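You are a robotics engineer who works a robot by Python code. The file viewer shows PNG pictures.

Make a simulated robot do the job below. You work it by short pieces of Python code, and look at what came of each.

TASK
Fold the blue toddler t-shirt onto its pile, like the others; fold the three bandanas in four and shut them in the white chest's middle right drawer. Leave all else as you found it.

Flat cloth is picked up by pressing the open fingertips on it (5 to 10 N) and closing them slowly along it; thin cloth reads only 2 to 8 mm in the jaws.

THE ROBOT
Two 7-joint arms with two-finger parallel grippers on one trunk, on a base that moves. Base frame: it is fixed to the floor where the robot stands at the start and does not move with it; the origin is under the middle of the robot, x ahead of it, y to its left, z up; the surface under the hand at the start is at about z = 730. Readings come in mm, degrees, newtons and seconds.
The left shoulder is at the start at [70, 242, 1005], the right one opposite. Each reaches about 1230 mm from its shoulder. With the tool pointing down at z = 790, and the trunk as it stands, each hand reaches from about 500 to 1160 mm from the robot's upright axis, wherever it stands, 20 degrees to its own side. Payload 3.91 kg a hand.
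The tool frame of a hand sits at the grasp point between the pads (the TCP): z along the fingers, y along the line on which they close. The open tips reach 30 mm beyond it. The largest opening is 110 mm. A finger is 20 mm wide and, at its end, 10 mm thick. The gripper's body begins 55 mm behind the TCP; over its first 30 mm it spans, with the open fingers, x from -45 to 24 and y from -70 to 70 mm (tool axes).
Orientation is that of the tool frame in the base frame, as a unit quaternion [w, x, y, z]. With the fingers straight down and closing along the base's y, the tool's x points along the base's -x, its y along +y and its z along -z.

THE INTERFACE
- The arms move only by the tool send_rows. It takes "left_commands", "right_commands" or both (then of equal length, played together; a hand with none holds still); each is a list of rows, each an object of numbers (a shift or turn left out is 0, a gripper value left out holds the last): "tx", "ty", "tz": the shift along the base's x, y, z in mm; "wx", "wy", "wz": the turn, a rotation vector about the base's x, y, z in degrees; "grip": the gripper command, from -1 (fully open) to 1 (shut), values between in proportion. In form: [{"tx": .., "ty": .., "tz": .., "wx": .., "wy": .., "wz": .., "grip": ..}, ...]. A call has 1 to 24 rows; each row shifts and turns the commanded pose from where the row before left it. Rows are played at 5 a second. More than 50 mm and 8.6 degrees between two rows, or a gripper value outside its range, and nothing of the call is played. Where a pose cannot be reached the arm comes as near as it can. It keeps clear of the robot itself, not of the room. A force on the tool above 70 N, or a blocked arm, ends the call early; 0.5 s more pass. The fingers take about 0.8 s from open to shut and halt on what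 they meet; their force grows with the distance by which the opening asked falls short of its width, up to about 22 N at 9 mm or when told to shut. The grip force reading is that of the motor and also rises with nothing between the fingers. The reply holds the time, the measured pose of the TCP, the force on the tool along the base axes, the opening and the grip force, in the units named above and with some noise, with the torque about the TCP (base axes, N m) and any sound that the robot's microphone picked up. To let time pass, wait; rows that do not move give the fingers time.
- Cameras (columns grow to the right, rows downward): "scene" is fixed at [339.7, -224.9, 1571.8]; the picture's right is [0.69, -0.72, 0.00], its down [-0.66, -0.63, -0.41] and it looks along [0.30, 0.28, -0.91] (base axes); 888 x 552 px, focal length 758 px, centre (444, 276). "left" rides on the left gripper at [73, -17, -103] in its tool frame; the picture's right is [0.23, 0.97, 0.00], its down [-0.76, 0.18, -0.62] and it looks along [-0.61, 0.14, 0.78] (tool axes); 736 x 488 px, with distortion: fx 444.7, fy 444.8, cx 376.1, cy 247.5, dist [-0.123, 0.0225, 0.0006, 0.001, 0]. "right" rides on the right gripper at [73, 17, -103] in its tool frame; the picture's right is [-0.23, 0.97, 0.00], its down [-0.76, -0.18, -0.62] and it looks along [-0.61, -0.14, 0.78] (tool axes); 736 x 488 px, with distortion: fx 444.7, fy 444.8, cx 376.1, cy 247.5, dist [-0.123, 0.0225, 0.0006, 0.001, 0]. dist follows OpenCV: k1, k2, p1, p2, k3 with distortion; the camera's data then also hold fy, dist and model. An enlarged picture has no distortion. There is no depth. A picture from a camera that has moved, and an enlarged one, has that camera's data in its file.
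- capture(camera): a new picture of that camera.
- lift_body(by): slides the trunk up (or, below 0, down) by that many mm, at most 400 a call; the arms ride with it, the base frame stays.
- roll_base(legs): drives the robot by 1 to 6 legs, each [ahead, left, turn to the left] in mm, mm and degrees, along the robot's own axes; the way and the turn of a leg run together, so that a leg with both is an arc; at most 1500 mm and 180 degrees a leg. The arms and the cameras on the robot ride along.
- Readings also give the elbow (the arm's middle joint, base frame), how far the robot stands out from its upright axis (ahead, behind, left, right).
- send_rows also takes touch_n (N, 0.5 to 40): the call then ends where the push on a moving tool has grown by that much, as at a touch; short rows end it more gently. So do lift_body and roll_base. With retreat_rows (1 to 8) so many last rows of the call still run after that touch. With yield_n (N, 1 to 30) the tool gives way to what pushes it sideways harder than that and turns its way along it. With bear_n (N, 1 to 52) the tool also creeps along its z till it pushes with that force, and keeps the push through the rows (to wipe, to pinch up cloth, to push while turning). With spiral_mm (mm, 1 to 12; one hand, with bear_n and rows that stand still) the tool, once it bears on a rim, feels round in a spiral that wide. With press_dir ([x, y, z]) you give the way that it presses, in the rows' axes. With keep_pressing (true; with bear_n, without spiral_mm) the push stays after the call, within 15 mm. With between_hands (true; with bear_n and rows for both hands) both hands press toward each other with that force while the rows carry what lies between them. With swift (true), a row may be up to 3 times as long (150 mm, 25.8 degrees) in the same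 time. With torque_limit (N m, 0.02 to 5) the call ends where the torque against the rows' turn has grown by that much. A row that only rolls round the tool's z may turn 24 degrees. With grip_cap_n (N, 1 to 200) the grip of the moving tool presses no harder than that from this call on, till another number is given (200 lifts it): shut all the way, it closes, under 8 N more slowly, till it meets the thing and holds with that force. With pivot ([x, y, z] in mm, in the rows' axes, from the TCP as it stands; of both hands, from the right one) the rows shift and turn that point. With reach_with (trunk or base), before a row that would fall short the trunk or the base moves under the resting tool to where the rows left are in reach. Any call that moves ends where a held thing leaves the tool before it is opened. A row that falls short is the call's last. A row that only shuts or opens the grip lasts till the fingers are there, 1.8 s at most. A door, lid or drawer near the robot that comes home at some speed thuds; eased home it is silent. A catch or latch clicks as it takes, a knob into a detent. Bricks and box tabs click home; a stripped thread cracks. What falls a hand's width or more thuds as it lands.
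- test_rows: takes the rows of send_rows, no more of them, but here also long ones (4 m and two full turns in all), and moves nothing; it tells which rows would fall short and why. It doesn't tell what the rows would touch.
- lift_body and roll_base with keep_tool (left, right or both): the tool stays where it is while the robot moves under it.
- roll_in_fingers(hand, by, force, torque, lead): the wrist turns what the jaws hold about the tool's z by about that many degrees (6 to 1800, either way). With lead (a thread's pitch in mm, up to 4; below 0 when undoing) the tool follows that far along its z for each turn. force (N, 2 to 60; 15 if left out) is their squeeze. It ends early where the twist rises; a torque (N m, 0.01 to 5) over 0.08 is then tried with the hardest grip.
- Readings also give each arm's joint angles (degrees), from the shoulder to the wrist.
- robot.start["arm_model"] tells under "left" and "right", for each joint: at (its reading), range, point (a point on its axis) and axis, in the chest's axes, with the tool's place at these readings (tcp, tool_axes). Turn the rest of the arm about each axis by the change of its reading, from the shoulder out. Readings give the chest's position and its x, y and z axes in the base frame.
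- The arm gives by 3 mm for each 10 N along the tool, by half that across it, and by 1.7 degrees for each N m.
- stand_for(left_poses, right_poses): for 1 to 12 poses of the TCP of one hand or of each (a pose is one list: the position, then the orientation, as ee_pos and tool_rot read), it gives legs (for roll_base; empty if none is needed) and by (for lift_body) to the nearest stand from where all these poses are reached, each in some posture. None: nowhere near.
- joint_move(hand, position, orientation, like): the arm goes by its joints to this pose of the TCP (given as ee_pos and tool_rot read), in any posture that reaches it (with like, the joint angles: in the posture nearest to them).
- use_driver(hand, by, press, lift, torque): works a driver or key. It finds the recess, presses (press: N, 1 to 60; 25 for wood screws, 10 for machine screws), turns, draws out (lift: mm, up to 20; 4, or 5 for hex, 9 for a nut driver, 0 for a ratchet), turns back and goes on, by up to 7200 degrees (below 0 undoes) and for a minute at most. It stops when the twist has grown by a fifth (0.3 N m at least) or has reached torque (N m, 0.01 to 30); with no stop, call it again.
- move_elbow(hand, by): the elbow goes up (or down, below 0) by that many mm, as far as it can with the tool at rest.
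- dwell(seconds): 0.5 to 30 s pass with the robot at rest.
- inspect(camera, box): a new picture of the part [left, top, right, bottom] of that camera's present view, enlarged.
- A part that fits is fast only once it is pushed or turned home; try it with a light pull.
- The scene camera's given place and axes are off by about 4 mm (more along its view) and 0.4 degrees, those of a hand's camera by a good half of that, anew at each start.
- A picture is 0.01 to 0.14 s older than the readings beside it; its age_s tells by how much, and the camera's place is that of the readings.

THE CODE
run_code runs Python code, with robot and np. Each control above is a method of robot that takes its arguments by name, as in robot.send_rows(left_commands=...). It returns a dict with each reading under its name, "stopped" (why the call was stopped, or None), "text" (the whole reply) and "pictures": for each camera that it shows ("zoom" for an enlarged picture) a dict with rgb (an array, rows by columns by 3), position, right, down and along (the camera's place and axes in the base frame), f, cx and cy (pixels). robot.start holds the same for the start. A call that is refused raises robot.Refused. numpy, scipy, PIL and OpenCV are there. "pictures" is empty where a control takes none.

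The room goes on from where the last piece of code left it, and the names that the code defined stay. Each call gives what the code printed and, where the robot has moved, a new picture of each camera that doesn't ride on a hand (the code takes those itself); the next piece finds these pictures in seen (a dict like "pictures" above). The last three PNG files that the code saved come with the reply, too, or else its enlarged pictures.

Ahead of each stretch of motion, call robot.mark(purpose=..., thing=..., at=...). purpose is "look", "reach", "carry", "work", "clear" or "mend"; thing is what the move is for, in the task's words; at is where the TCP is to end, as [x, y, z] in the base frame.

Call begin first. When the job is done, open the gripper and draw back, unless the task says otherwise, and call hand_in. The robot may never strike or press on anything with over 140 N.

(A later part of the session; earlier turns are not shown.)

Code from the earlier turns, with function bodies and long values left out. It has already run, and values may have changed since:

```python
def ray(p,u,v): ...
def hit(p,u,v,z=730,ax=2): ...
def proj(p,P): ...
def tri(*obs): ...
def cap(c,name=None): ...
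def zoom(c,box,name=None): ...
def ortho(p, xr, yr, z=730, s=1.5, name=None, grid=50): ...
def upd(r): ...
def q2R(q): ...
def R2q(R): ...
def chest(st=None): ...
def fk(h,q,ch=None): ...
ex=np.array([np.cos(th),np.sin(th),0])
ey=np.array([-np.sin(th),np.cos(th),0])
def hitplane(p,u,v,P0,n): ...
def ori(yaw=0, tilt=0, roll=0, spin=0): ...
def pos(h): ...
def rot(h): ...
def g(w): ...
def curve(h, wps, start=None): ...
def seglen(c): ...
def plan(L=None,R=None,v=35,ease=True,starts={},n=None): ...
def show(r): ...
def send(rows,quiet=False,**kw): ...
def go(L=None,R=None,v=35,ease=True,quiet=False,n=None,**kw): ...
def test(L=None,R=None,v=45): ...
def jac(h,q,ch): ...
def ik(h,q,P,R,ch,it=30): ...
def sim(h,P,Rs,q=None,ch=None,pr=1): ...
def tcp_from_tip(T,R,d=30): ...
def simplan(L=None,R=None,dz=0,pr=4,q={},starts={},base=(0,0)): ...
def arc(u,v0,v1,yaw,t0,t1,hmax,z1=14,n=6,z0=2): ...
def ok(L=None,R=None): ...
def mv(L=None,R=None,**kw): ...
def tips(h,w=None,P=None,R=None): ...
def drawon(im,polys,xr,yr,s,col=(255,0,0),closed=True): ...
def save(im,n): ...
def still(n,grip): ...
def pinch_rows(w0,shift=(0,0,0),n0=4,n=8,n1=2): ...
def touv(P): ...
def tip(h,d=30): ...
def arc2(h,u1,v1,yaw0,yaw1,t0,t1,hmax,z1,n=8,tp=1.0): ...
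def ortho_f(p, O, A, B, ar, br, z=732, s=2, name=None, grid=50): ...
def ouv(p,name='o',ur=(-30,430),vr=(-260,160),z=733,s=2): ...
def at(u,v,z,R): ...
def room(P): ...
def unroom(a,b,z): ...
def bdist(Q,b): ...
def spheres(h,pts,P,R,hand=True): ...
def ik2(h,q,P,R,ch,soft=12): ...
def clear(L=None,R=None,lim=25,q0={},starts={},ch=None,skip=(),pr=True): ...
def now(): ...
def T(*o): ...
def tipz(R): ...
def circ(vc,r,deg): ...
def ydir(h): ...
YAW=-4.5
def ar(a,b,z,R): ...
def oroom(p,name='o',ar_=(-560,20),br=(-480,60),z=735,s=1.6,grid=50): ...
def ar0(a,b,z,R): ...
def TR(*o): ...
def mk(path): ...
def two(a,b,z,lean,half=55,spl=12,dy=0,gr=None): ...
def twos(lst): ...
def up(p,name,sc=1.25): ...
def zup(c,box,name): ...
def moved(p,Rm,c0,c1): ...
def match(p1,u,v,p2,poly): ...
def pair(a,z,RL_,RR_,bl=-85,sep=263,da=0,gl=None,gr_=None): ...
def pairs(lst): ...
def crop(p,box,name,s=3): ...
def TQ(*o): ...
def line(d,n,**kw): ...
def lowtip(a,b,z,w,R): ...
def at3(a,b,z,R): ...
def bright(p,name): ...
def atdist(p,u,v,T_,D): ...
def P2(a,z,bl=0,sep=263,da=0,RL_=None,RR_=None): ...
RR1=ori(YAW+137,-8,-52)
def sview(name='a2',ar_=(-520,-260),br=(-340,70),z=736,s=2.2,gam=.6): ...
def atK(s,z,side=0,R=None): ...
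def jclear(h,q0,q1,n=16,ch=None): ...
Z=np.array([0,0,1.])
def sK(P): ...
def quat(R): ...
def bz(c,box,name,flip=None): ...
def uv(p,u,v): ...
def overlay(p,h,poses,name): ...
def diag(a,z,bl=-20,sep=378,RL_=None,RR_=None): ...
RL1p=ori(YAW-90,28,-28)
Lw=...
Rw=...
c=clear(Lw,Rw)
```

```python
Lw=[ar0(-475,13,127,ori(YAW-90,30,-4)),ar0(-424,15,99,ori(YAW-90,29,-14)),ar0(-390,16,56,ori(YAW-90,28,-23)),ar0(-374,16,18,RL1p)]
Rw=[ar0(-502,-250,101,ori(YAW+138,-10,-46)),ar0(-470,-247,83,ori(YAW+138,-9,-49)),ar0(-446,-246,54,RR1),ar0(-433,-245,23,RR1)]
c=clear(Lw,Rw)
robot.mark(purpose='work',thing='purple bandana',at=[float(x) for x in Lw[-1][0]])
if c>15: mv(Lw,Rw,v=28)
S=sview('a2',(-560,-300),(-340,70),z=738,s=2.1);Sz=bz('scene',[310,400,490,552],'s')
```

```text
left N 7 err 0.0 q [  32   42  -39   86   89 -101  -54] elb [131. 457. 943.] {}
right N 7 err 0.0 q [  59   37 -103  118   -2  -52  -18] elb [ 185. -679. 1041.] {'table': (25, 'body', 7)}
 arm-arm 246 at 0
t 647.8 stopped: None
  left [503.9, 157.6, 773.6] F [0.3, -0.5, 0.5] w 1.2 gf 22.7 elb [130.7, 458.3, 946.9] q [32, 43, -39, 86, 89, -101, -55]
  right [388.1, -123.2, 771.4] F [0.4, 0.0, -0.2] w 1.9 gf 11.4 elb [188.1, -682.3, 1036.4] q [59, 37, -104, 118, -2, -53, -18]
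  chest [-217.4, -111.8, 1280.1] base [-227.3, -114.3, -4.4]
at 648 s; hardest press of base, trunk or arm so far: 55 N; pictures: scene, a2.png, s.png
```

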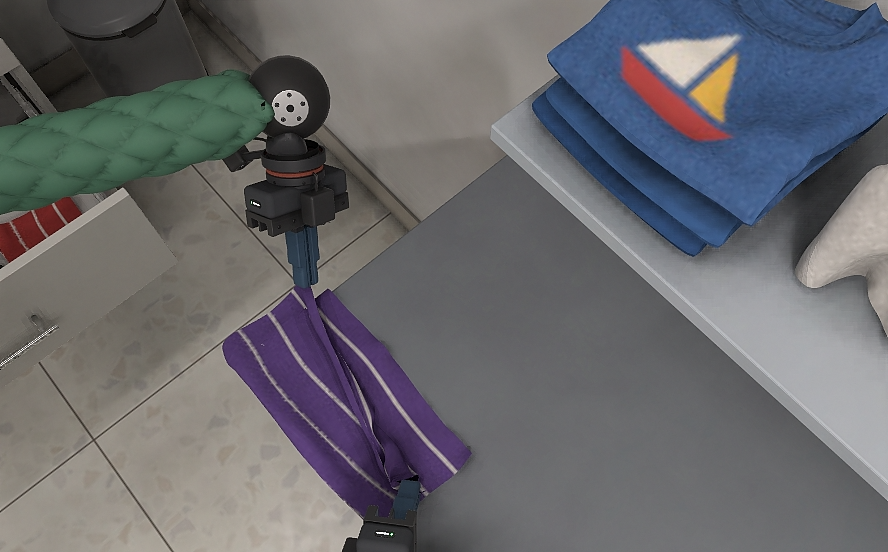

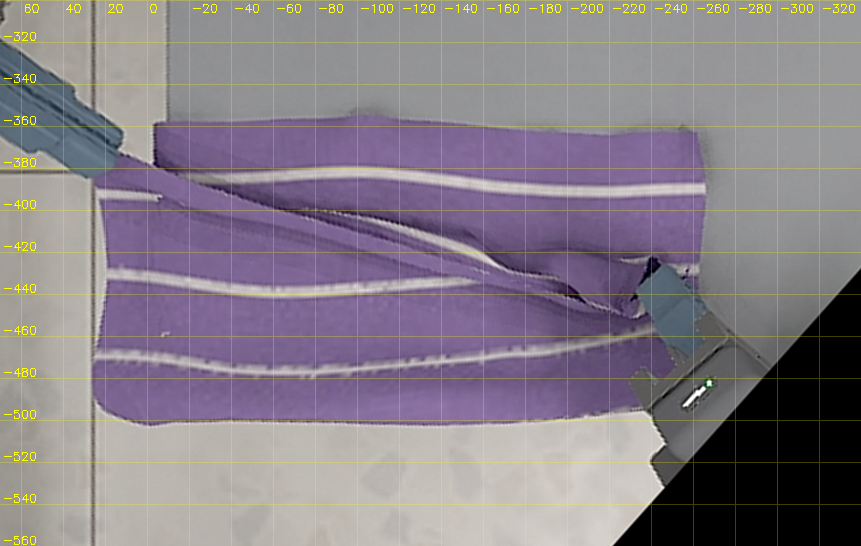

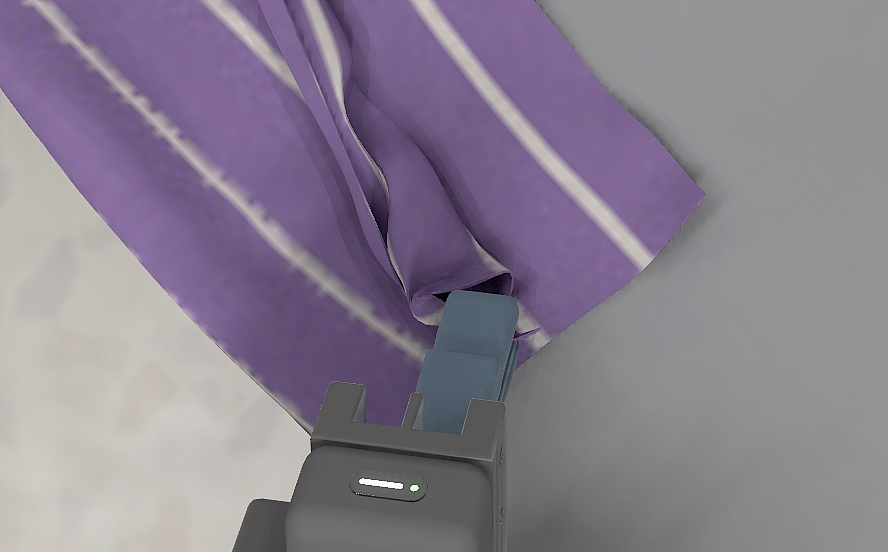

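```python
Rw=[ar0(-420,-247,28,RR1),ar0(-407,-249,27,RR1)]
robot.mark(purpose='clear',thing='purple bandana',at=[float(x) for x in ar0(-345,-310,60,RR1)[0]])
mv(None,Rw,v=20,quiet=True)
send({'right_commands':[dict(tz=1,grip=g(20))]},quiet=True)
Rw=[ar0(-385,-262,30,RR1)+(g(22),),ar0(-360,-290,42,RR1)+(g(22),),ar0(-352,-318,66,RR1)+(g(22),)]
if clear(None,Rw)>12: mv(None,Rw,v=25)
S=sview('a2',(-560,-300),(-340,70),z=738,s=2.1);Sz=bz('scene',[330,370,520,540],'s')
```

```text
right N 4 err 0.0 q [  66   44 -104  116    7  -42  -22] elb [ 179. -730. 1108.] {'table': (25, 'body', 0)}
 arm-arm 279 at 0
t 652.2 stopped: None
  left [504.2, 157.9, 773.4] F [-0.8, 0.3, -0.6] w 1.2 gf 22.3 elb [130.8, 455.1, 947.1] q [32, 43, -39, 86, 89, -101, -55]
  right [464.5, -204.5, 813.9] F [-0.2, 1.1, -0.6] w 21.9 gf 0.0 elb [176.8, -733.6, 1107.9] q [67, 44, -104, 116, 7, -42, -22]
  chest [-216.2, -111.6, 1281.0] base [-227.3, -114.3, -4.4]
at 652 s; hardest press of base, trunk or arm so far: 55 N; pictures: scene, a2.png, s.png
```

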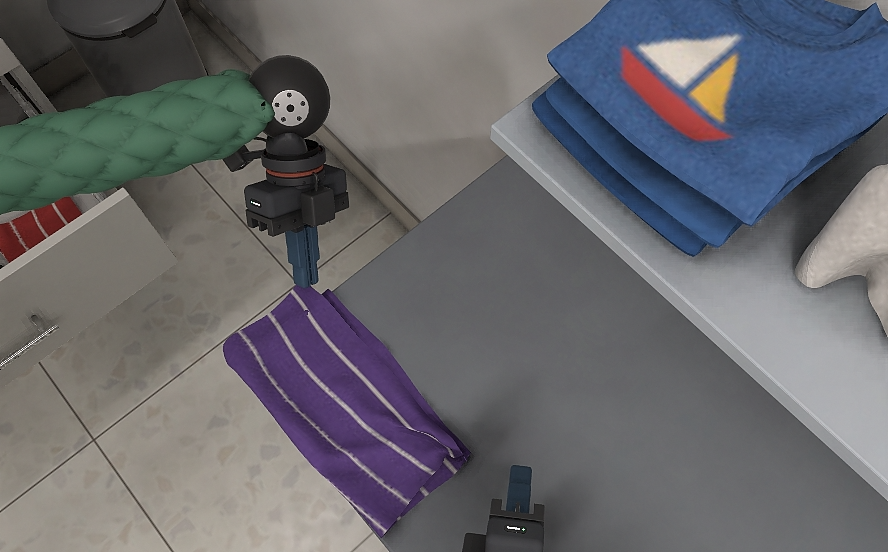

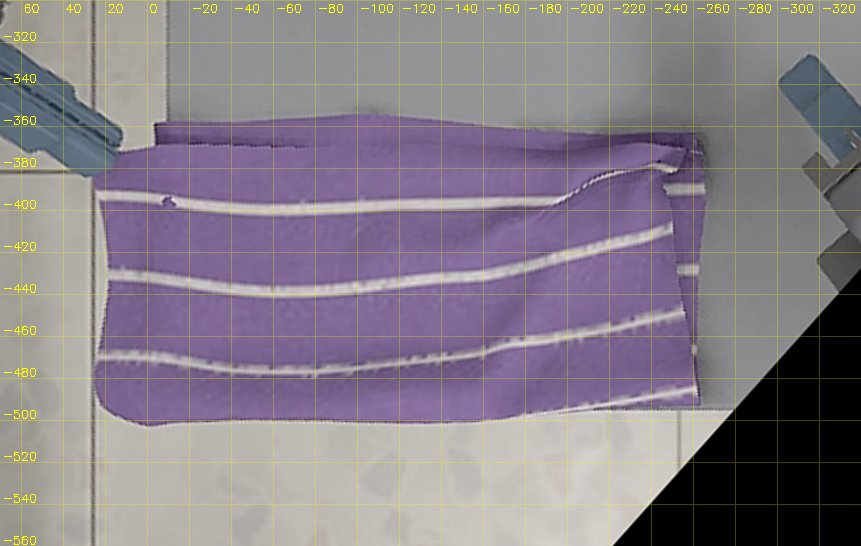

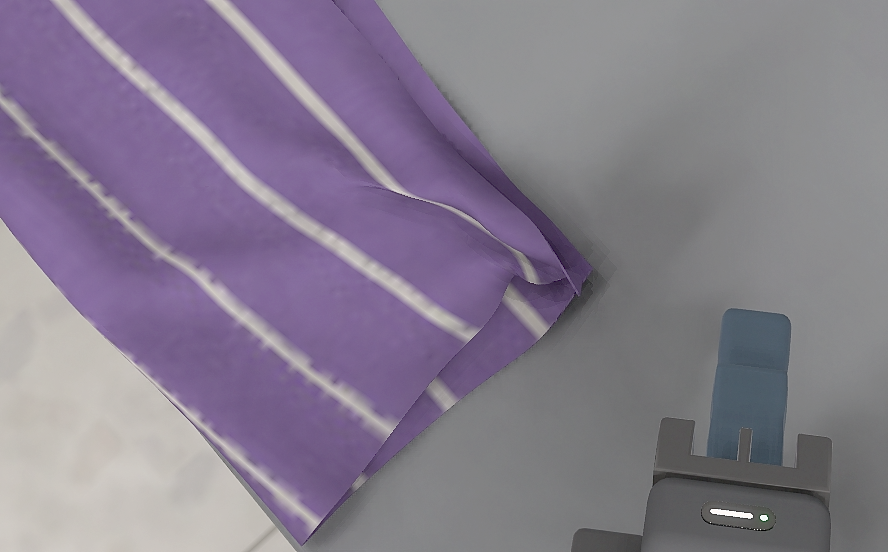

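```python
Lb=bz('left',[100,0,580,320],'l');Sz=bz('scene',[210,260,370,390],'s')
```

```text
at 652 s; hardest press of base, trunk or arm so far: 55 N; pictures: l.png, s.png
```

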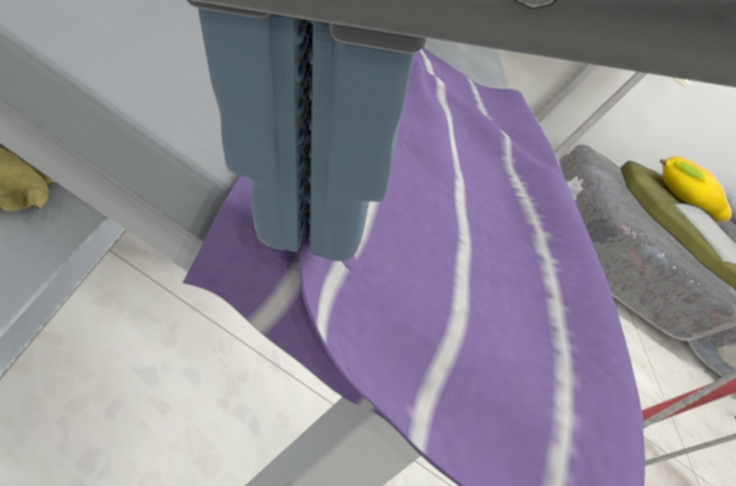

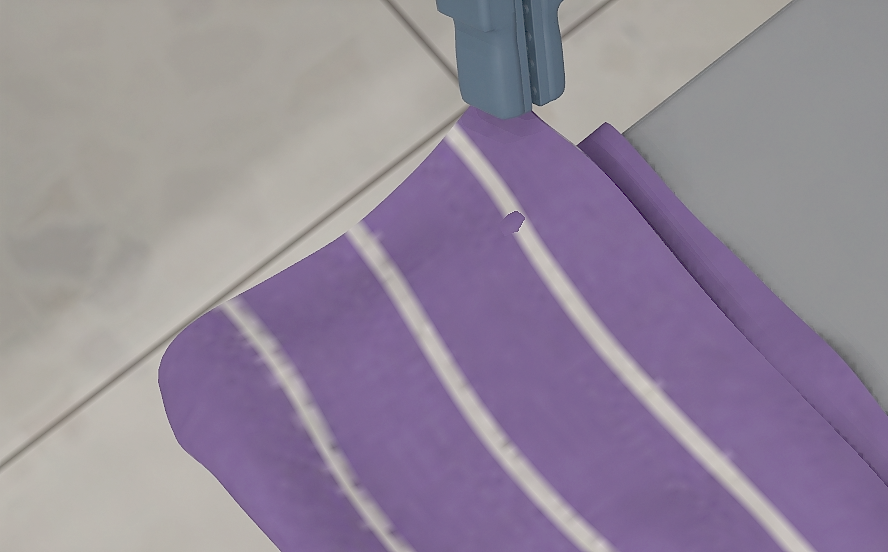

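```python
RLs=ori(YAW,0,-74);RRp=ori(YAW+120,0,-22)
Lw=[ar0(-360,36,34,ori(YAW-85,28,-30))+(g(26),),ar0(-385,70,40,ori(YAW-45,18,-52))+(g(42),),lowtip(-430,52,-24,56,RLs)]
Rw=[ar0(-375,-290,62,ori(YAW+132,-5,-43))+(g(16),),ar0(-408,-250,42,ori(YAW+125,-2,-30))+(g(10),),ar0(-425,-222,20,RRp)+(g(6),)]
print(clear(Lw,Rw),ok(Lw,Rw))
print([room(np.array(t)).round(1).tolist() for t in tips('right',6,*Rw[-1][:2])])
```

```text
left N 16 err 0.2 q [  6  45 -19  88 121 -77  -5] elb [-33. 496. 897.] {}
right N 16 err 0.2 q [  71   26 -106  112   43  -65  -21] elb [ 281. -599. 1111.] {}
 arm-arm 293 at 16
63 True
[[[-427.6, -211.9, 751.1], [-417.6, -229.3, 751.1], [-409.6, -224.6, 754.9], [-419.6, -207.3, 754.9]], [[-432.4, -214.7, 748.9], [-422.4, -232.1, 748.9], [-430.4, -236.7, 745.1], [-440.4, -219.4, 745.1]]]
at 652 s; hardest press of base, trunk or arm so far: 55 N; pictures: scene
```

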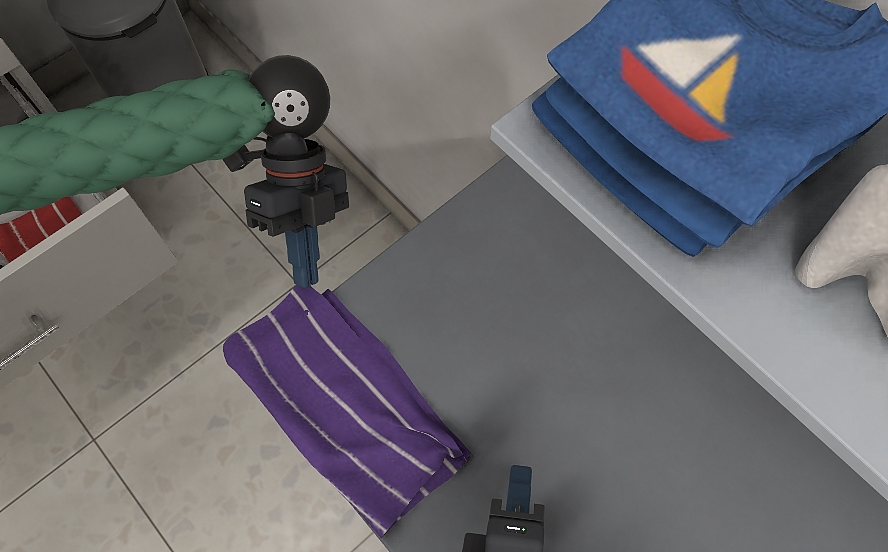

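```python
robot.mark(purpose='reach',thing='purple bandana',at=[float(x) for x in Lw[-1][0]])
send({'left_commands':[dict(grip=g(18))]},quiet=True)
mv(Lw,Rw)
S=sview('a2',(-560,-300),(-340,70),z=736,s=2.1);Lb=bz('left',[100,0,620,346],'l')
```

```text
t 657.2 stopped: None
  left [436.3, 201.9, 739.6] F [-0.1, -0.7, 0.2] w 55.3 gf 0.1 elb [-33.5, 486.8, 890.5] q [6, 44, -18, 88, 120, -77, -5]
  right [407.0, -92.8, 779.4] F [1.0, 0.7, -0.2] w 7.2 gf 0.1 elb [280.0, -597.0, 1111.7] q [71, 26, -106, 112, 42, -65, -21]
  chest [-215.8, -108.1, 1281.4] base [-227.3, -114.3, -4.4]
at 657 s; hardest press of base, trunk or arm so far: 55 N; pictures: scene, a2.png, l.png
```

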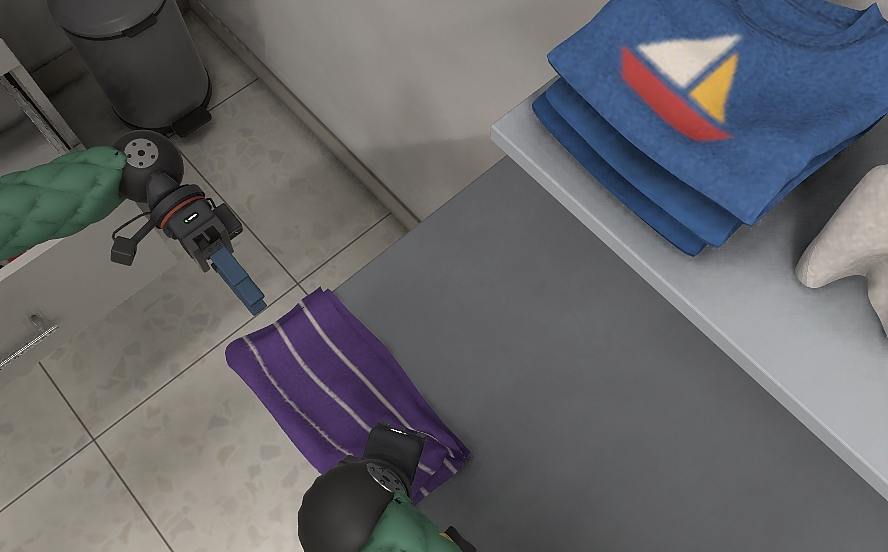

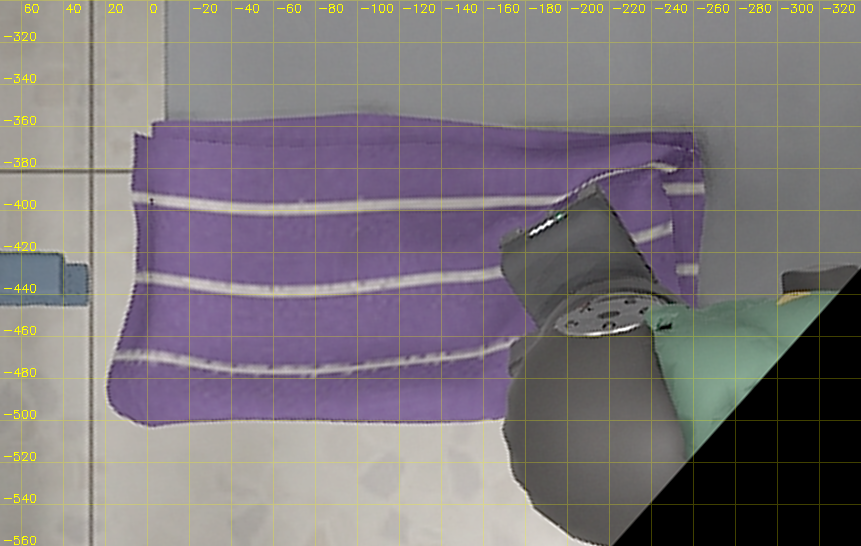

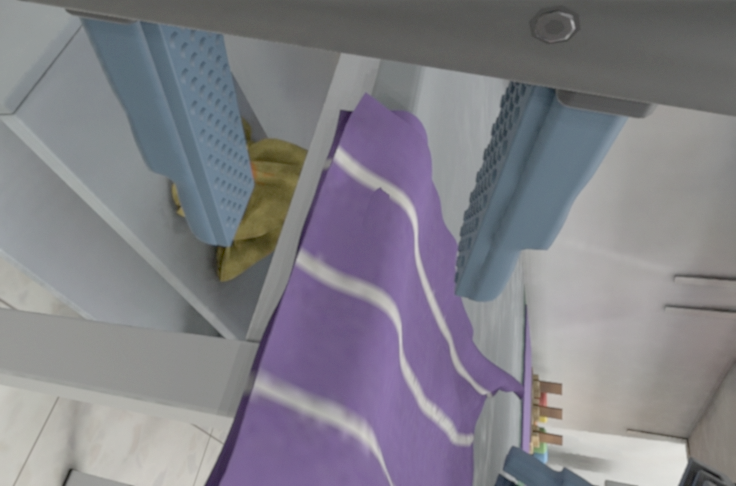

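```python
d_=ex*-22+ey*-13
robot.mark(purpose='work',thing='purple bandana',at=[float(x) for x in pos('right')+d_-Z*13])
send({'right_commands':line([0,0,-9],1)},quiet=True)
r=send({'right_commands':line([0,0,0],2)+line(d_,4)},bear_n=3,press_dir=[0,0,-1])
print(room(tip('right')).round(1))
S=sview('a2',(-560,-300),(-340,70),z=736,s=2.1);Lb=bz('left',[100,0,620,346],'l')
```

```text
t 659.5 stopped: None
  left [436.2, 201.8, 739.7] F [0.5, -0.2, 0.1] w 55.3 gf 0.0 elb [-33.5, 486.8, 890.5] q [6, 44, -18, 88, 120, -78, -5]
  right [385.9, -103.9, 764.2] F [0.4, 0.3, 2.1] w 7.0 gf 0.0 elb [270.1, -610.4, 1094.2] q [70, 28, -107, 114, 40, -66, -19]
  chest [-216.2, -108.4, 1281.5] base [-227.3, -114.3, -4.4]
[[-447.  -233.   736.4]]
at 660 s; hardest press of base, trunk or arm so far: 55 N; pictures: scene, a2.png, l.png
```

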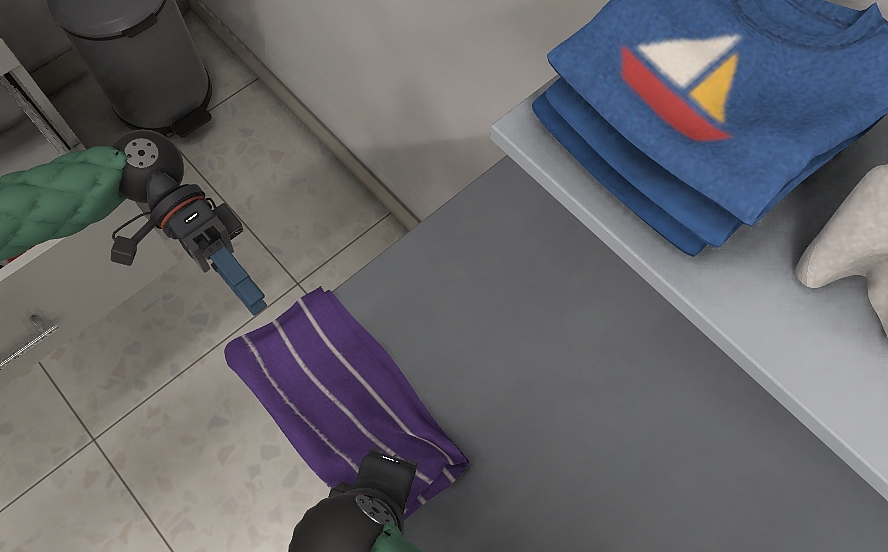

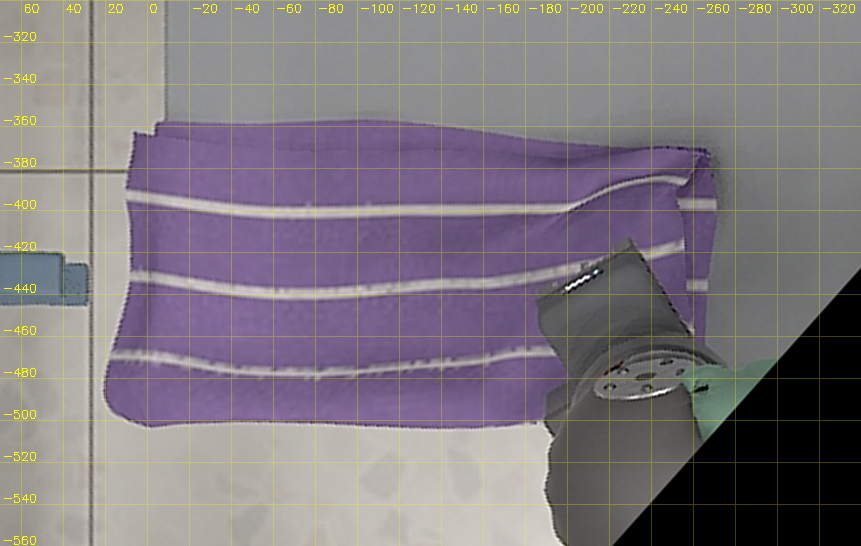

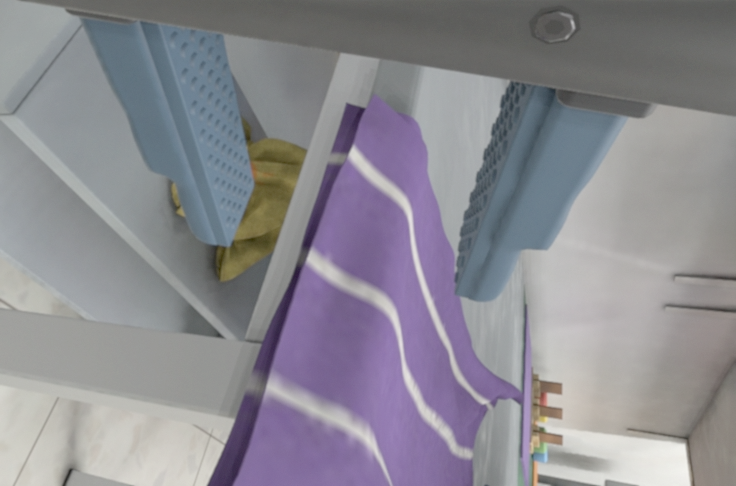

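```python
d_=ex*-12+ey*-13
robot.mark(purpose='work',thing='purple bandana',at=[float(x) for x in pos('right')+d_])
r=send({'right_commands':line(d_,3)},bear_n=3.5,press_dir=[0,0,-1])
print(room(tip('right')).round(1))
S=sview('a2',(-560,-300),(-340,70),z=736,s=2.1);Lb=bz('left',[100,0,620,346],'l')
```

```text
t 660.7 stopped: None
  left [436.3, 201.7, 740.1] F [-0.5, -0.8, -0.7] w 55.3 gf 0.0 elb [-33.5, 486.8, 890.5] q [6, 44, -18, 88, 120, -78, -5]
  right [373.1, -116.7, 764.4] F [0.7, 0.8, 3.6] w 6.7 gf 0.1 elb [261.7, -624.2, 1097.7] q [69, 29, -108, 116, 38, -66, -19]
  chest [-217.5, -109.7, 1280.2] base [-227.3, -114.3, -4.4]
[[-458.7 -246.7  736.6]]
at 661 s; hardest press of base, trunk or arm so far: 55 N; pictures: scene, a2.png, l.png
```

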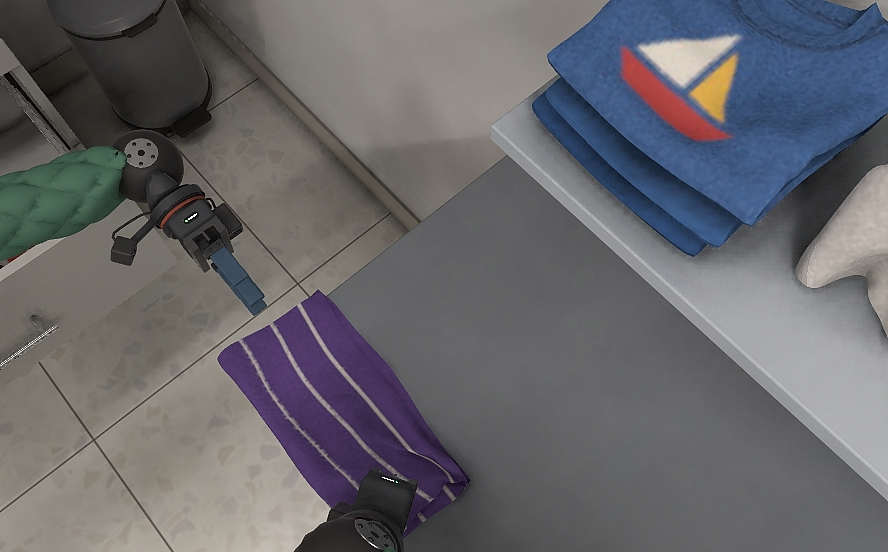

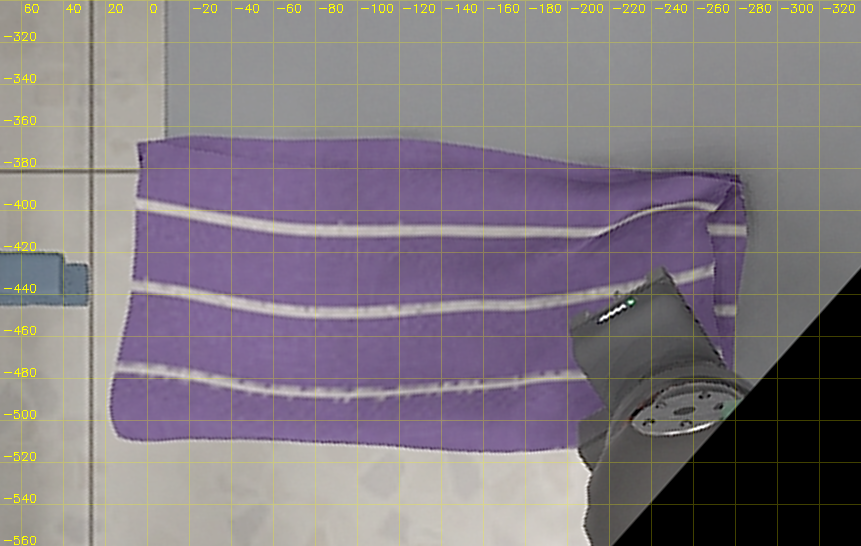

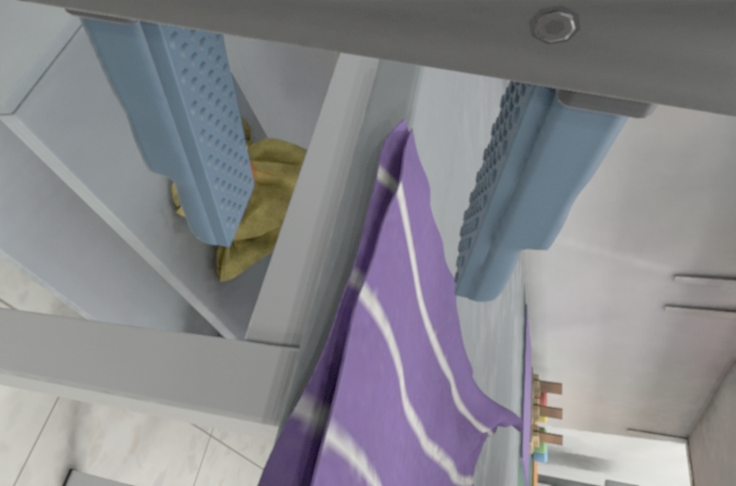

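```python
def atb(p,u,v,b):
    o,d=ray(*uv(p,u,v));t=(b-room(o).ravel()[1])/(d@ey);return room(o+d*t).ravel()
def ata(p,u,v,a):
    o,d=ray(*uv(p,u,v));t=(a-room(o).ravel()[0])/(d@ex);return room(o+d*t).ravel()
for nm,u,v in [('low s1',378,170),('low s2',350,275),('low s3',296,408),('up s1',399,188),('up s2',361,290),('up s3',325,438)]:
    print(nm,[atb(Lb,u-6,v-10,b).round() for b in (0,6,12,18)])
for u,v in [(419,75),(415,110)]: print('edge',room(hit(*uv(Lb,u-6,v-10),730.5)).round())
```

```text
low s1 [array([-377.,   -0.,  719.]), array([-382.,    6.,  721.]), array([-386.,   12.,  724.]), array([-391.,   18.,  726.])]
low s2 [array([-421.,   -0.,  718.]), array([-424.,    6.,  721.]), array([-427.,   12.,  723.]), array([-430.,   18.,  725.])]
low s3 [array([-464.,    0.,  712.]), array([-466.,    6.,  714.]), array([-467.,   12.,  717.]), array([-469.,   18.,  720.])]
up s1 [array([-385.,   -0.,  729.]), array([-389.,    6.,  731.]), array([-394.,   12.,  733.]), array([-398.,   18.,  735.])]
up s2 [array([-426.,   -0.,  723.]), array([-429.,    6.,  725.]), array([-432.,   12.,  728.]), array([-434.,   18.,  730.])]
up s3 [array([-471.,    0.,  723.]), array([-472.,    6.,  725.]), array([-473.,   12.,  727.]), array([-474.,   18.,  729.])]
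edge [[-336.   10.  730.]]
edge [[-352.    6.  730.]]
at 661 s; hardest press of base, trunk or arm so far: 55 N; pictures: none, as the robot has not moved
```

```python
Rw=[ar0(-458,-250,30,RRp)+(g(8),),ar0(-440,-380,120,ori(YAW+105,0,-22))+(g(35),),ar0(-410,-600,170,ori(YAW+70,0,-15))+(g(60),)]
Lw=[lowtip(-434,36,-28,48,RLs),lowtip(-437,12,-28,42,RLs),lowtip(-437,0,-24,40,RLs)]
c=clear(Lw,Rw)
robot.mark(purpose='reach',thing='purple bandana',at=[float(x) for x in Lw[-1][0]])
if c>12: mv(Lw,Rw)
Lb=bz('left',[140,20,620,340],'l');S=sview('a2',(-560,-300),(-340,70),z=736,s=2.1)
```

```text
left N 13 err 0.1 q [  6  43 -20  91 117 -74  -3] elb [-38. 478. 877.] {}
right N 13 err 0.0 q [ 80  63 -98 124  61 -77  -4] elb [  61. -840. 1229.] {}
 arm-arm 309 at 1
t 664.7 stopped: None
  left [424.9, 157.9, 734.3] F [-0.3, 0.4, -0.6] w 40.2 gf 0.0 elb [-39.2, 476.4, 878.8] q [6, 42, -19, 91, 118, -74, -3]
  right [398.2, -463.9, 930.2] F [-0.5, -0.3, 0.4] w 60.0 gf 0.1 elb [62.4, -844.2, 1226.7] q [79, 63, -98, 124, 61, -77, -4]
  chest [-218.6, -112.6, 1280.2] base [-227.3, -114.3, -4.4]
at 665 s; hardest press of base, trunk or arm so far: 55 N; pictures: scene, l.png, a2.png
```

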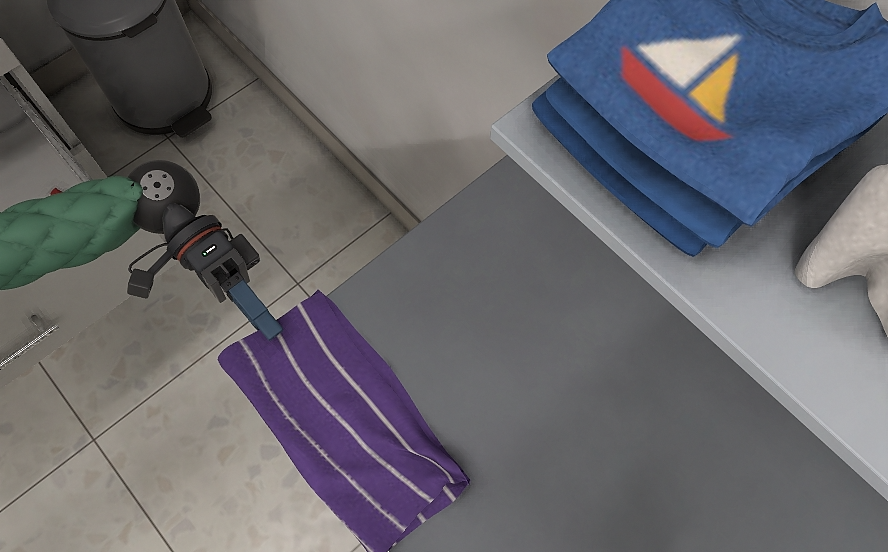

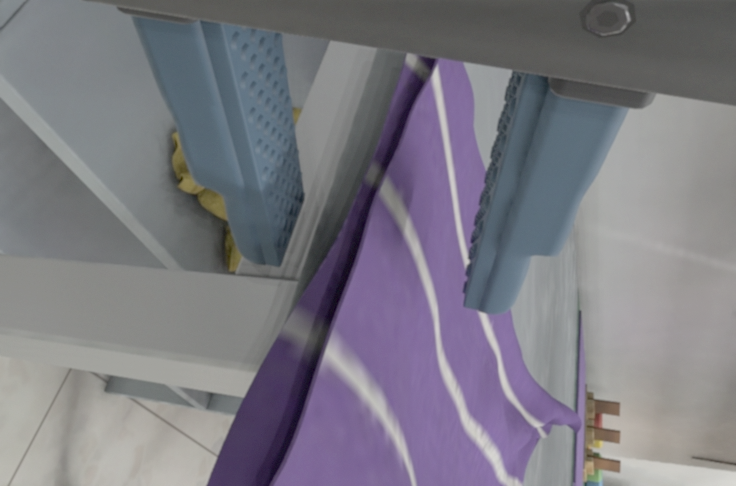

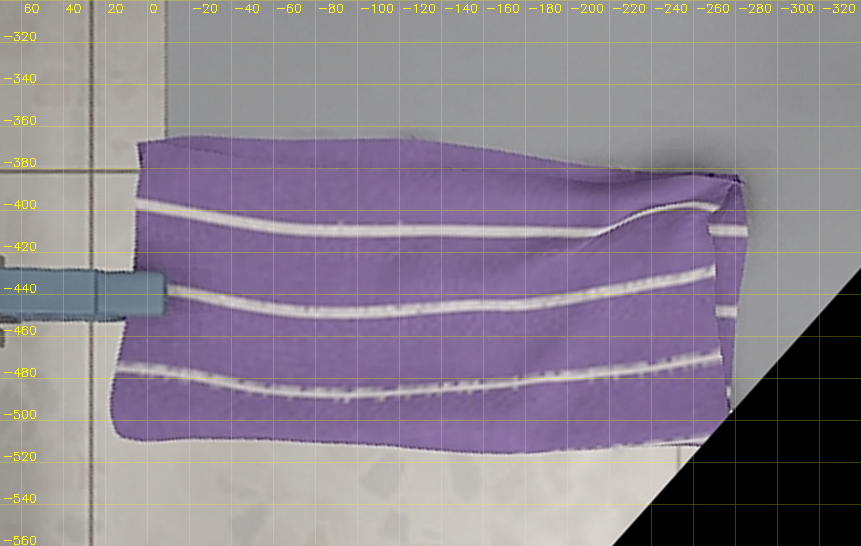

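```python
Lw=[lowtip(-437,-3,-14,40,RLs),lowtip(-437,-4,0,40,RLs),lowtip(-437,-6,6,40,RLs)]
robot.mark(purpose='reach',thing='purple bandana',at=[float(x) for x in Lw[-1][0]])
r=mv(Lw,None,v=10,touch_n=6)
Lb=bz('left',[140,20,620,340],'l')
```

```text
t 665.8 stopped: stopped in row 3 (left hand): the force on the tool changed by as much as was asked; the commanded pose now lies on the row's line, as far along as the tool got
  left [425.1, 155.6, 738.0] F [-1.1, 2.3, 0.0] w 40.2 gf 0.1 elb [-42.9, 475.2, 878.9] q [6, 43, -19, 91, 117, -74, -3]
  right [398.0, -464.1, 930.4] F [-0.4, -0.5, 0.6] w 60.0 gf 0.1 elb [62.4, -844.2, 1226.7] q [79, 63, -98, 124, 61, -77, -4]
  chest [-218.9, -112.7, 1280.3] base [-227.3, -114.3, -4.4]
at 666 s; hardest press of base, trunk or arm so far: 55 N; pictures: scene, l.png
```

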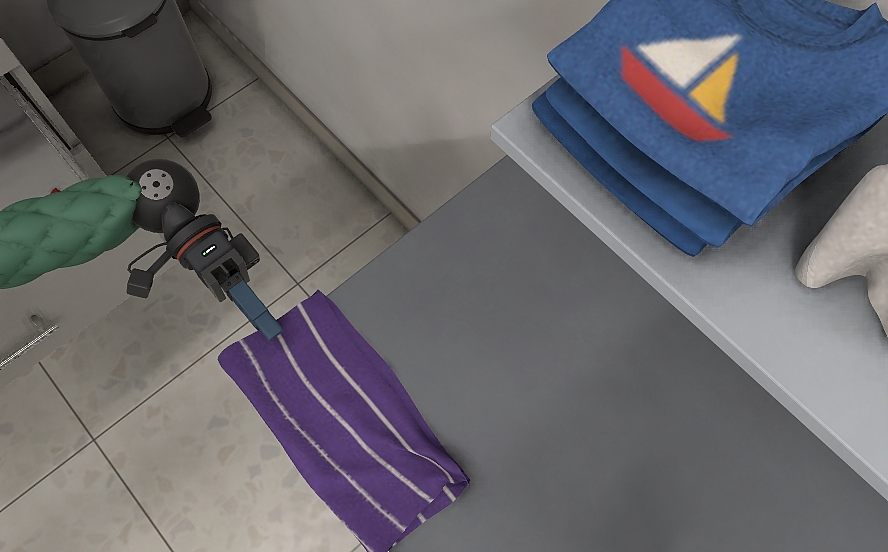

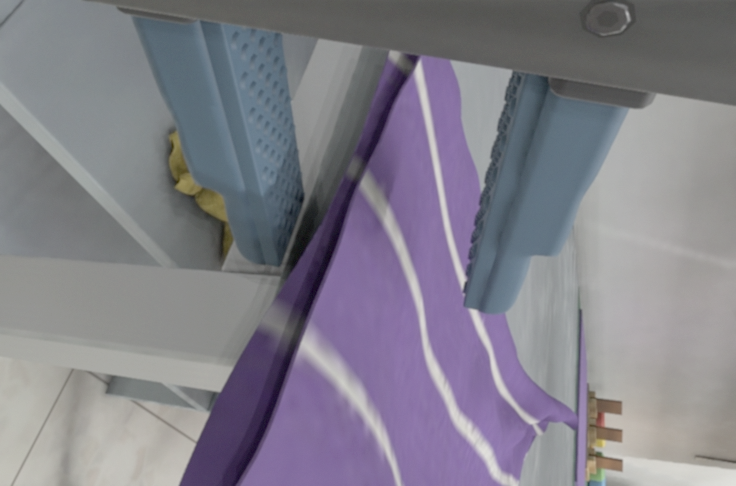

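```python
print([room(np.array(t)).round(1).tolist() for t in tips('left')])
print(room(pos('left')),room(Lw[0][0]))
```

```text
[[[-428.1, -11.1, 748.9], [-448.1, -11.1, 748.9], [-448.1, -13.9, 758.5], [-428.1, -13.9, 758.5]], [[-428.1, 0.1, 710.3], [-448.1, 0.1, 710.3], [-448.1, 2.9, 700.7], [-428.1, 2.9, 700.7]]]
[[-438.1   23.3  738. ]] [[-437.    20.3  743.5]]
at 666 s; hardest press of base, trunk or arm so far: 55 N; pictures: none, as the robot has not moved
```

```python
Lw=[lowtip(-437,1.8,-12,40,RLs),lowtip(-437,1.6,0,40,RLs),lowtip(-437,0,8,40,RLs),lowtip(-437,-4,12.5,40,RLs)]
r=mv(Lw,None,v=9,touch_n=8)
Lb=bz('left',[140,20,620,340],'l')
```

```text
t 667.7 stopped: None
  left [425.5, 149.9, 771.2] F [-1.2, 0.2, 0.6] w 40.2 gf 0.1 elb [-36.7, 483.7, 888.5] q [6, 44, -18, 95, 117, -73, 1]
  right [398.2, -463.9, 930.2] F [0.2, 0.4, -0.6] w 60.0 gf 0.1 elb [62.4, -844.2, 1226.7] q [79, 63, -98, 124, 61, -77, -4]
  chest [-218.6, -112.6, 1280.2] base [-227.3, -114.3, -4.4]
at 668 s; hardest press of base, trunk or arm so far: 55 N; pictures: scene, l.png
```

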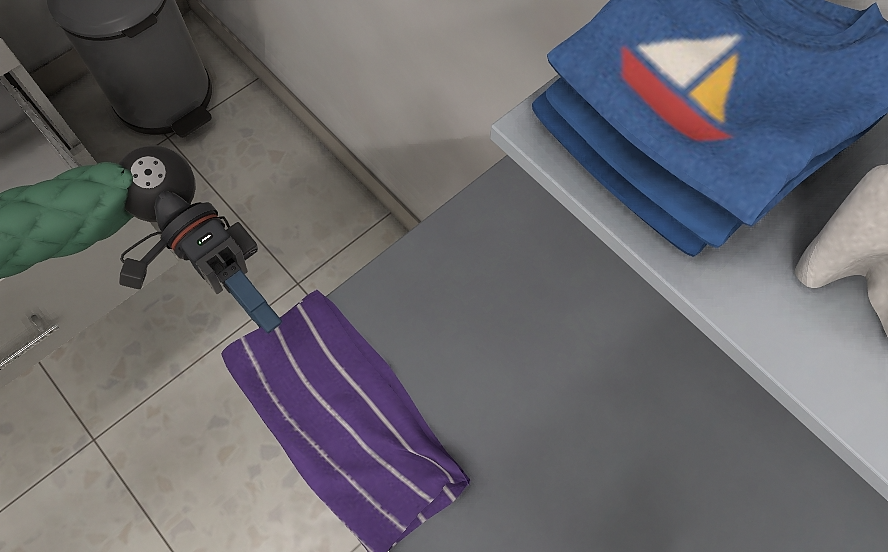

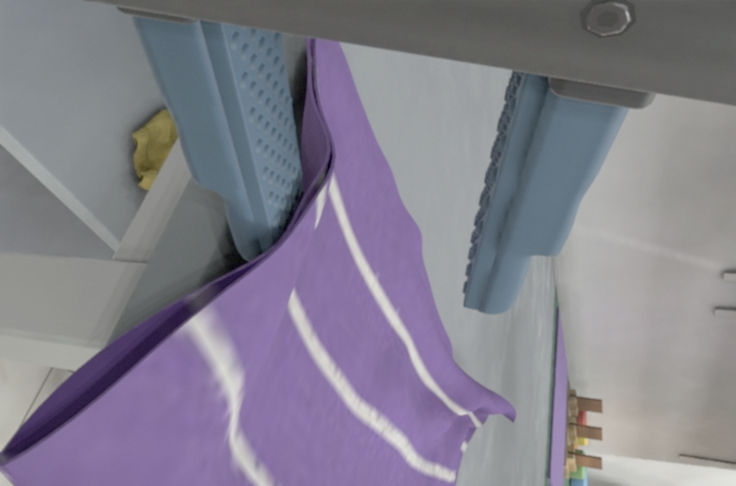

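```python
RLs2=ori(YAW,0,-55)
Lw=[lowtip(-437,-11,12,40,RLs2)]
mv(Lw,None,v=30,quiet=True)
Lb=bz('left',[140,20,620,340],'l')
```

```text
at 669 s; hardest press of base, trunk or arm so far: 55 N; pictures: scene, l.png
```

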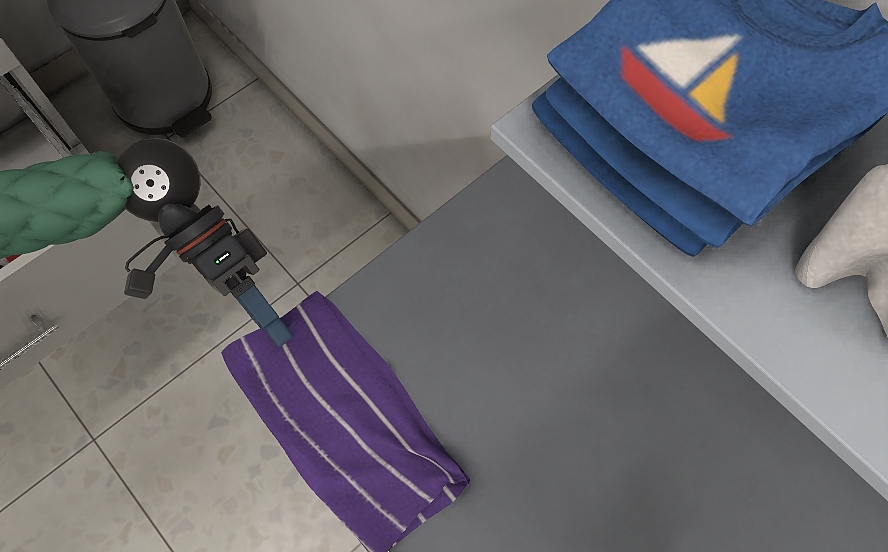

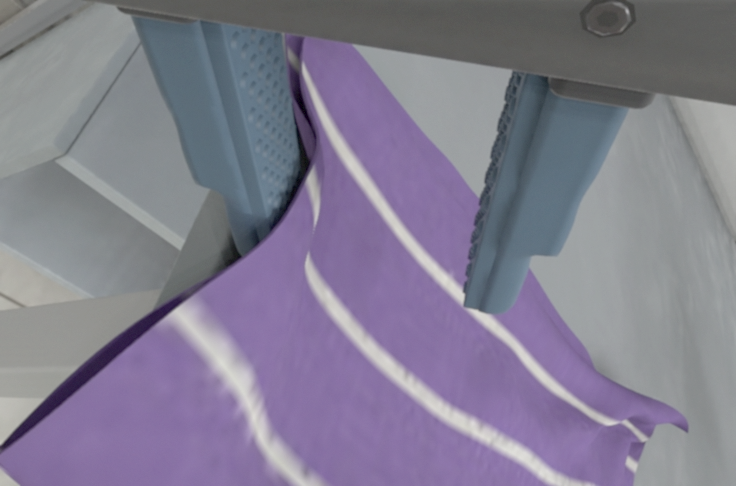

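```python
yv=RLs2[:,1]*np.sign(RLs2[2,1]);d_=-yv*3.5+RLs2[:,2]*.5
rows=[dict(grip=g(28),tx=float(d_[0])*.2,ty=float(d_[1])*.2,tz=float(d_[2])*.2)]+[dict(tx=float(d_[0]),ty=float(d_[1]),tz=float(d_[2]),grip=gv) for gv in (g(17),g(7),1,1)]
r=send({'left_commands':rows})
Lb=bz('left',[220,60,540,290],'l');print(room(tip('left')).round(1))
```

```text
t 670.8 stopped: None
  left [425.4, 142.7, 760.7] F [-0.8, 0.3, -0.3] w 2.1 gf 21.9 elb [-18.3, 511.8, 920.7] q [10, 49, -25, 101, 101, -69, 12]
  right [398.3, -463.8, 930.2] F [0.5, 0.3, 0.0] w 60.0 gf 0.0 elb [62.4, -844.2, 1226.7] q [79, 63, -98, 124, 61, -77, -4]
  chest [-218.3, -112.5, 1280.2] base [-227.3, -114.3, -4.4]
[[-436.9  -14.1  743.5]]
at 671 s; hardest press of base, trunk or arm so far: 55 N; pictures: scene, l.png
```

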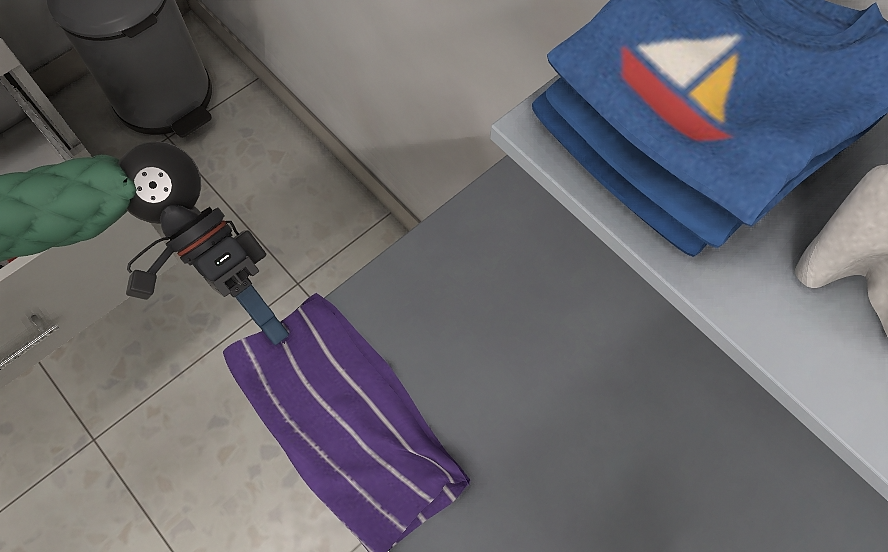

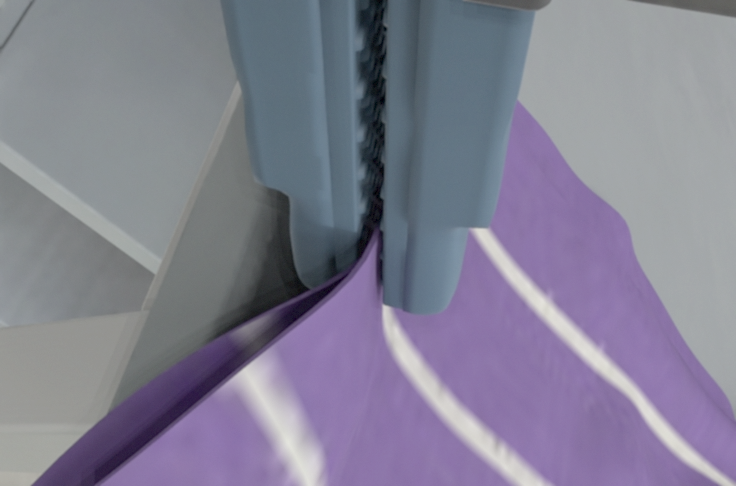

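```python
Lw=[ar0(a,b,z,ori(YAW,t,r_)) for a,b,z,t,r_ in [(-437,-34,62,3,-48),(-439,-78,108,6,-32),(-441,-136,124,8,-10),(-444,-196,106,8,10),(-446,-244,64,8,24),(-447,-267,26,8,30)]]
c=clear(Lw,None)
robot.mark(purpose='work',thing='purple bandana',at=[float(x) for x in Lw[-1][0]])
if c>15: mv(Lw,None,v=30)
Lb=bz('left',[100,0,640,360],'l');S=sview('a2',(-560,-300),(-340,70),z=740,s=2.1)
Ra=robot.capture(camera='right')['pictures']['right'];save((255*(Ra['rgb'][::-1,::-1]/255.)**.6).astype(np.uint8),'r');Ra['flip']=True
```

```text
left N 16 err 0.1 q [  69   20 -103  105   56 -106   88] elb [ 352.  243. 1083.] {}
 arm-arm 116 at 16
t 675.2 stopped: None
  left [386.8, -149.4, 781.3] F [0.2, -0.3, 0.0] w 2.1 gf 21.6 elb [334.0, 253.8, 1056.3] q [64, 21, -98, 106, 52, -109, 85]
  right [398.0, -464.4, 930.2] F [-0.2, -0.6, 0.8] w 60.0 gf 0.0 elb [62.4, -844.2, 1226.7] q [79, 63, -98, 125, 61, -77, -3]
  chest [-217.5, -115.1, 1279.7] base [-227.3, -114.3, -4.4]
at 675 s; hardest press of base, trunk or arm so far: 55 N; pictures: scene, l.png, a2.png, r.png
```

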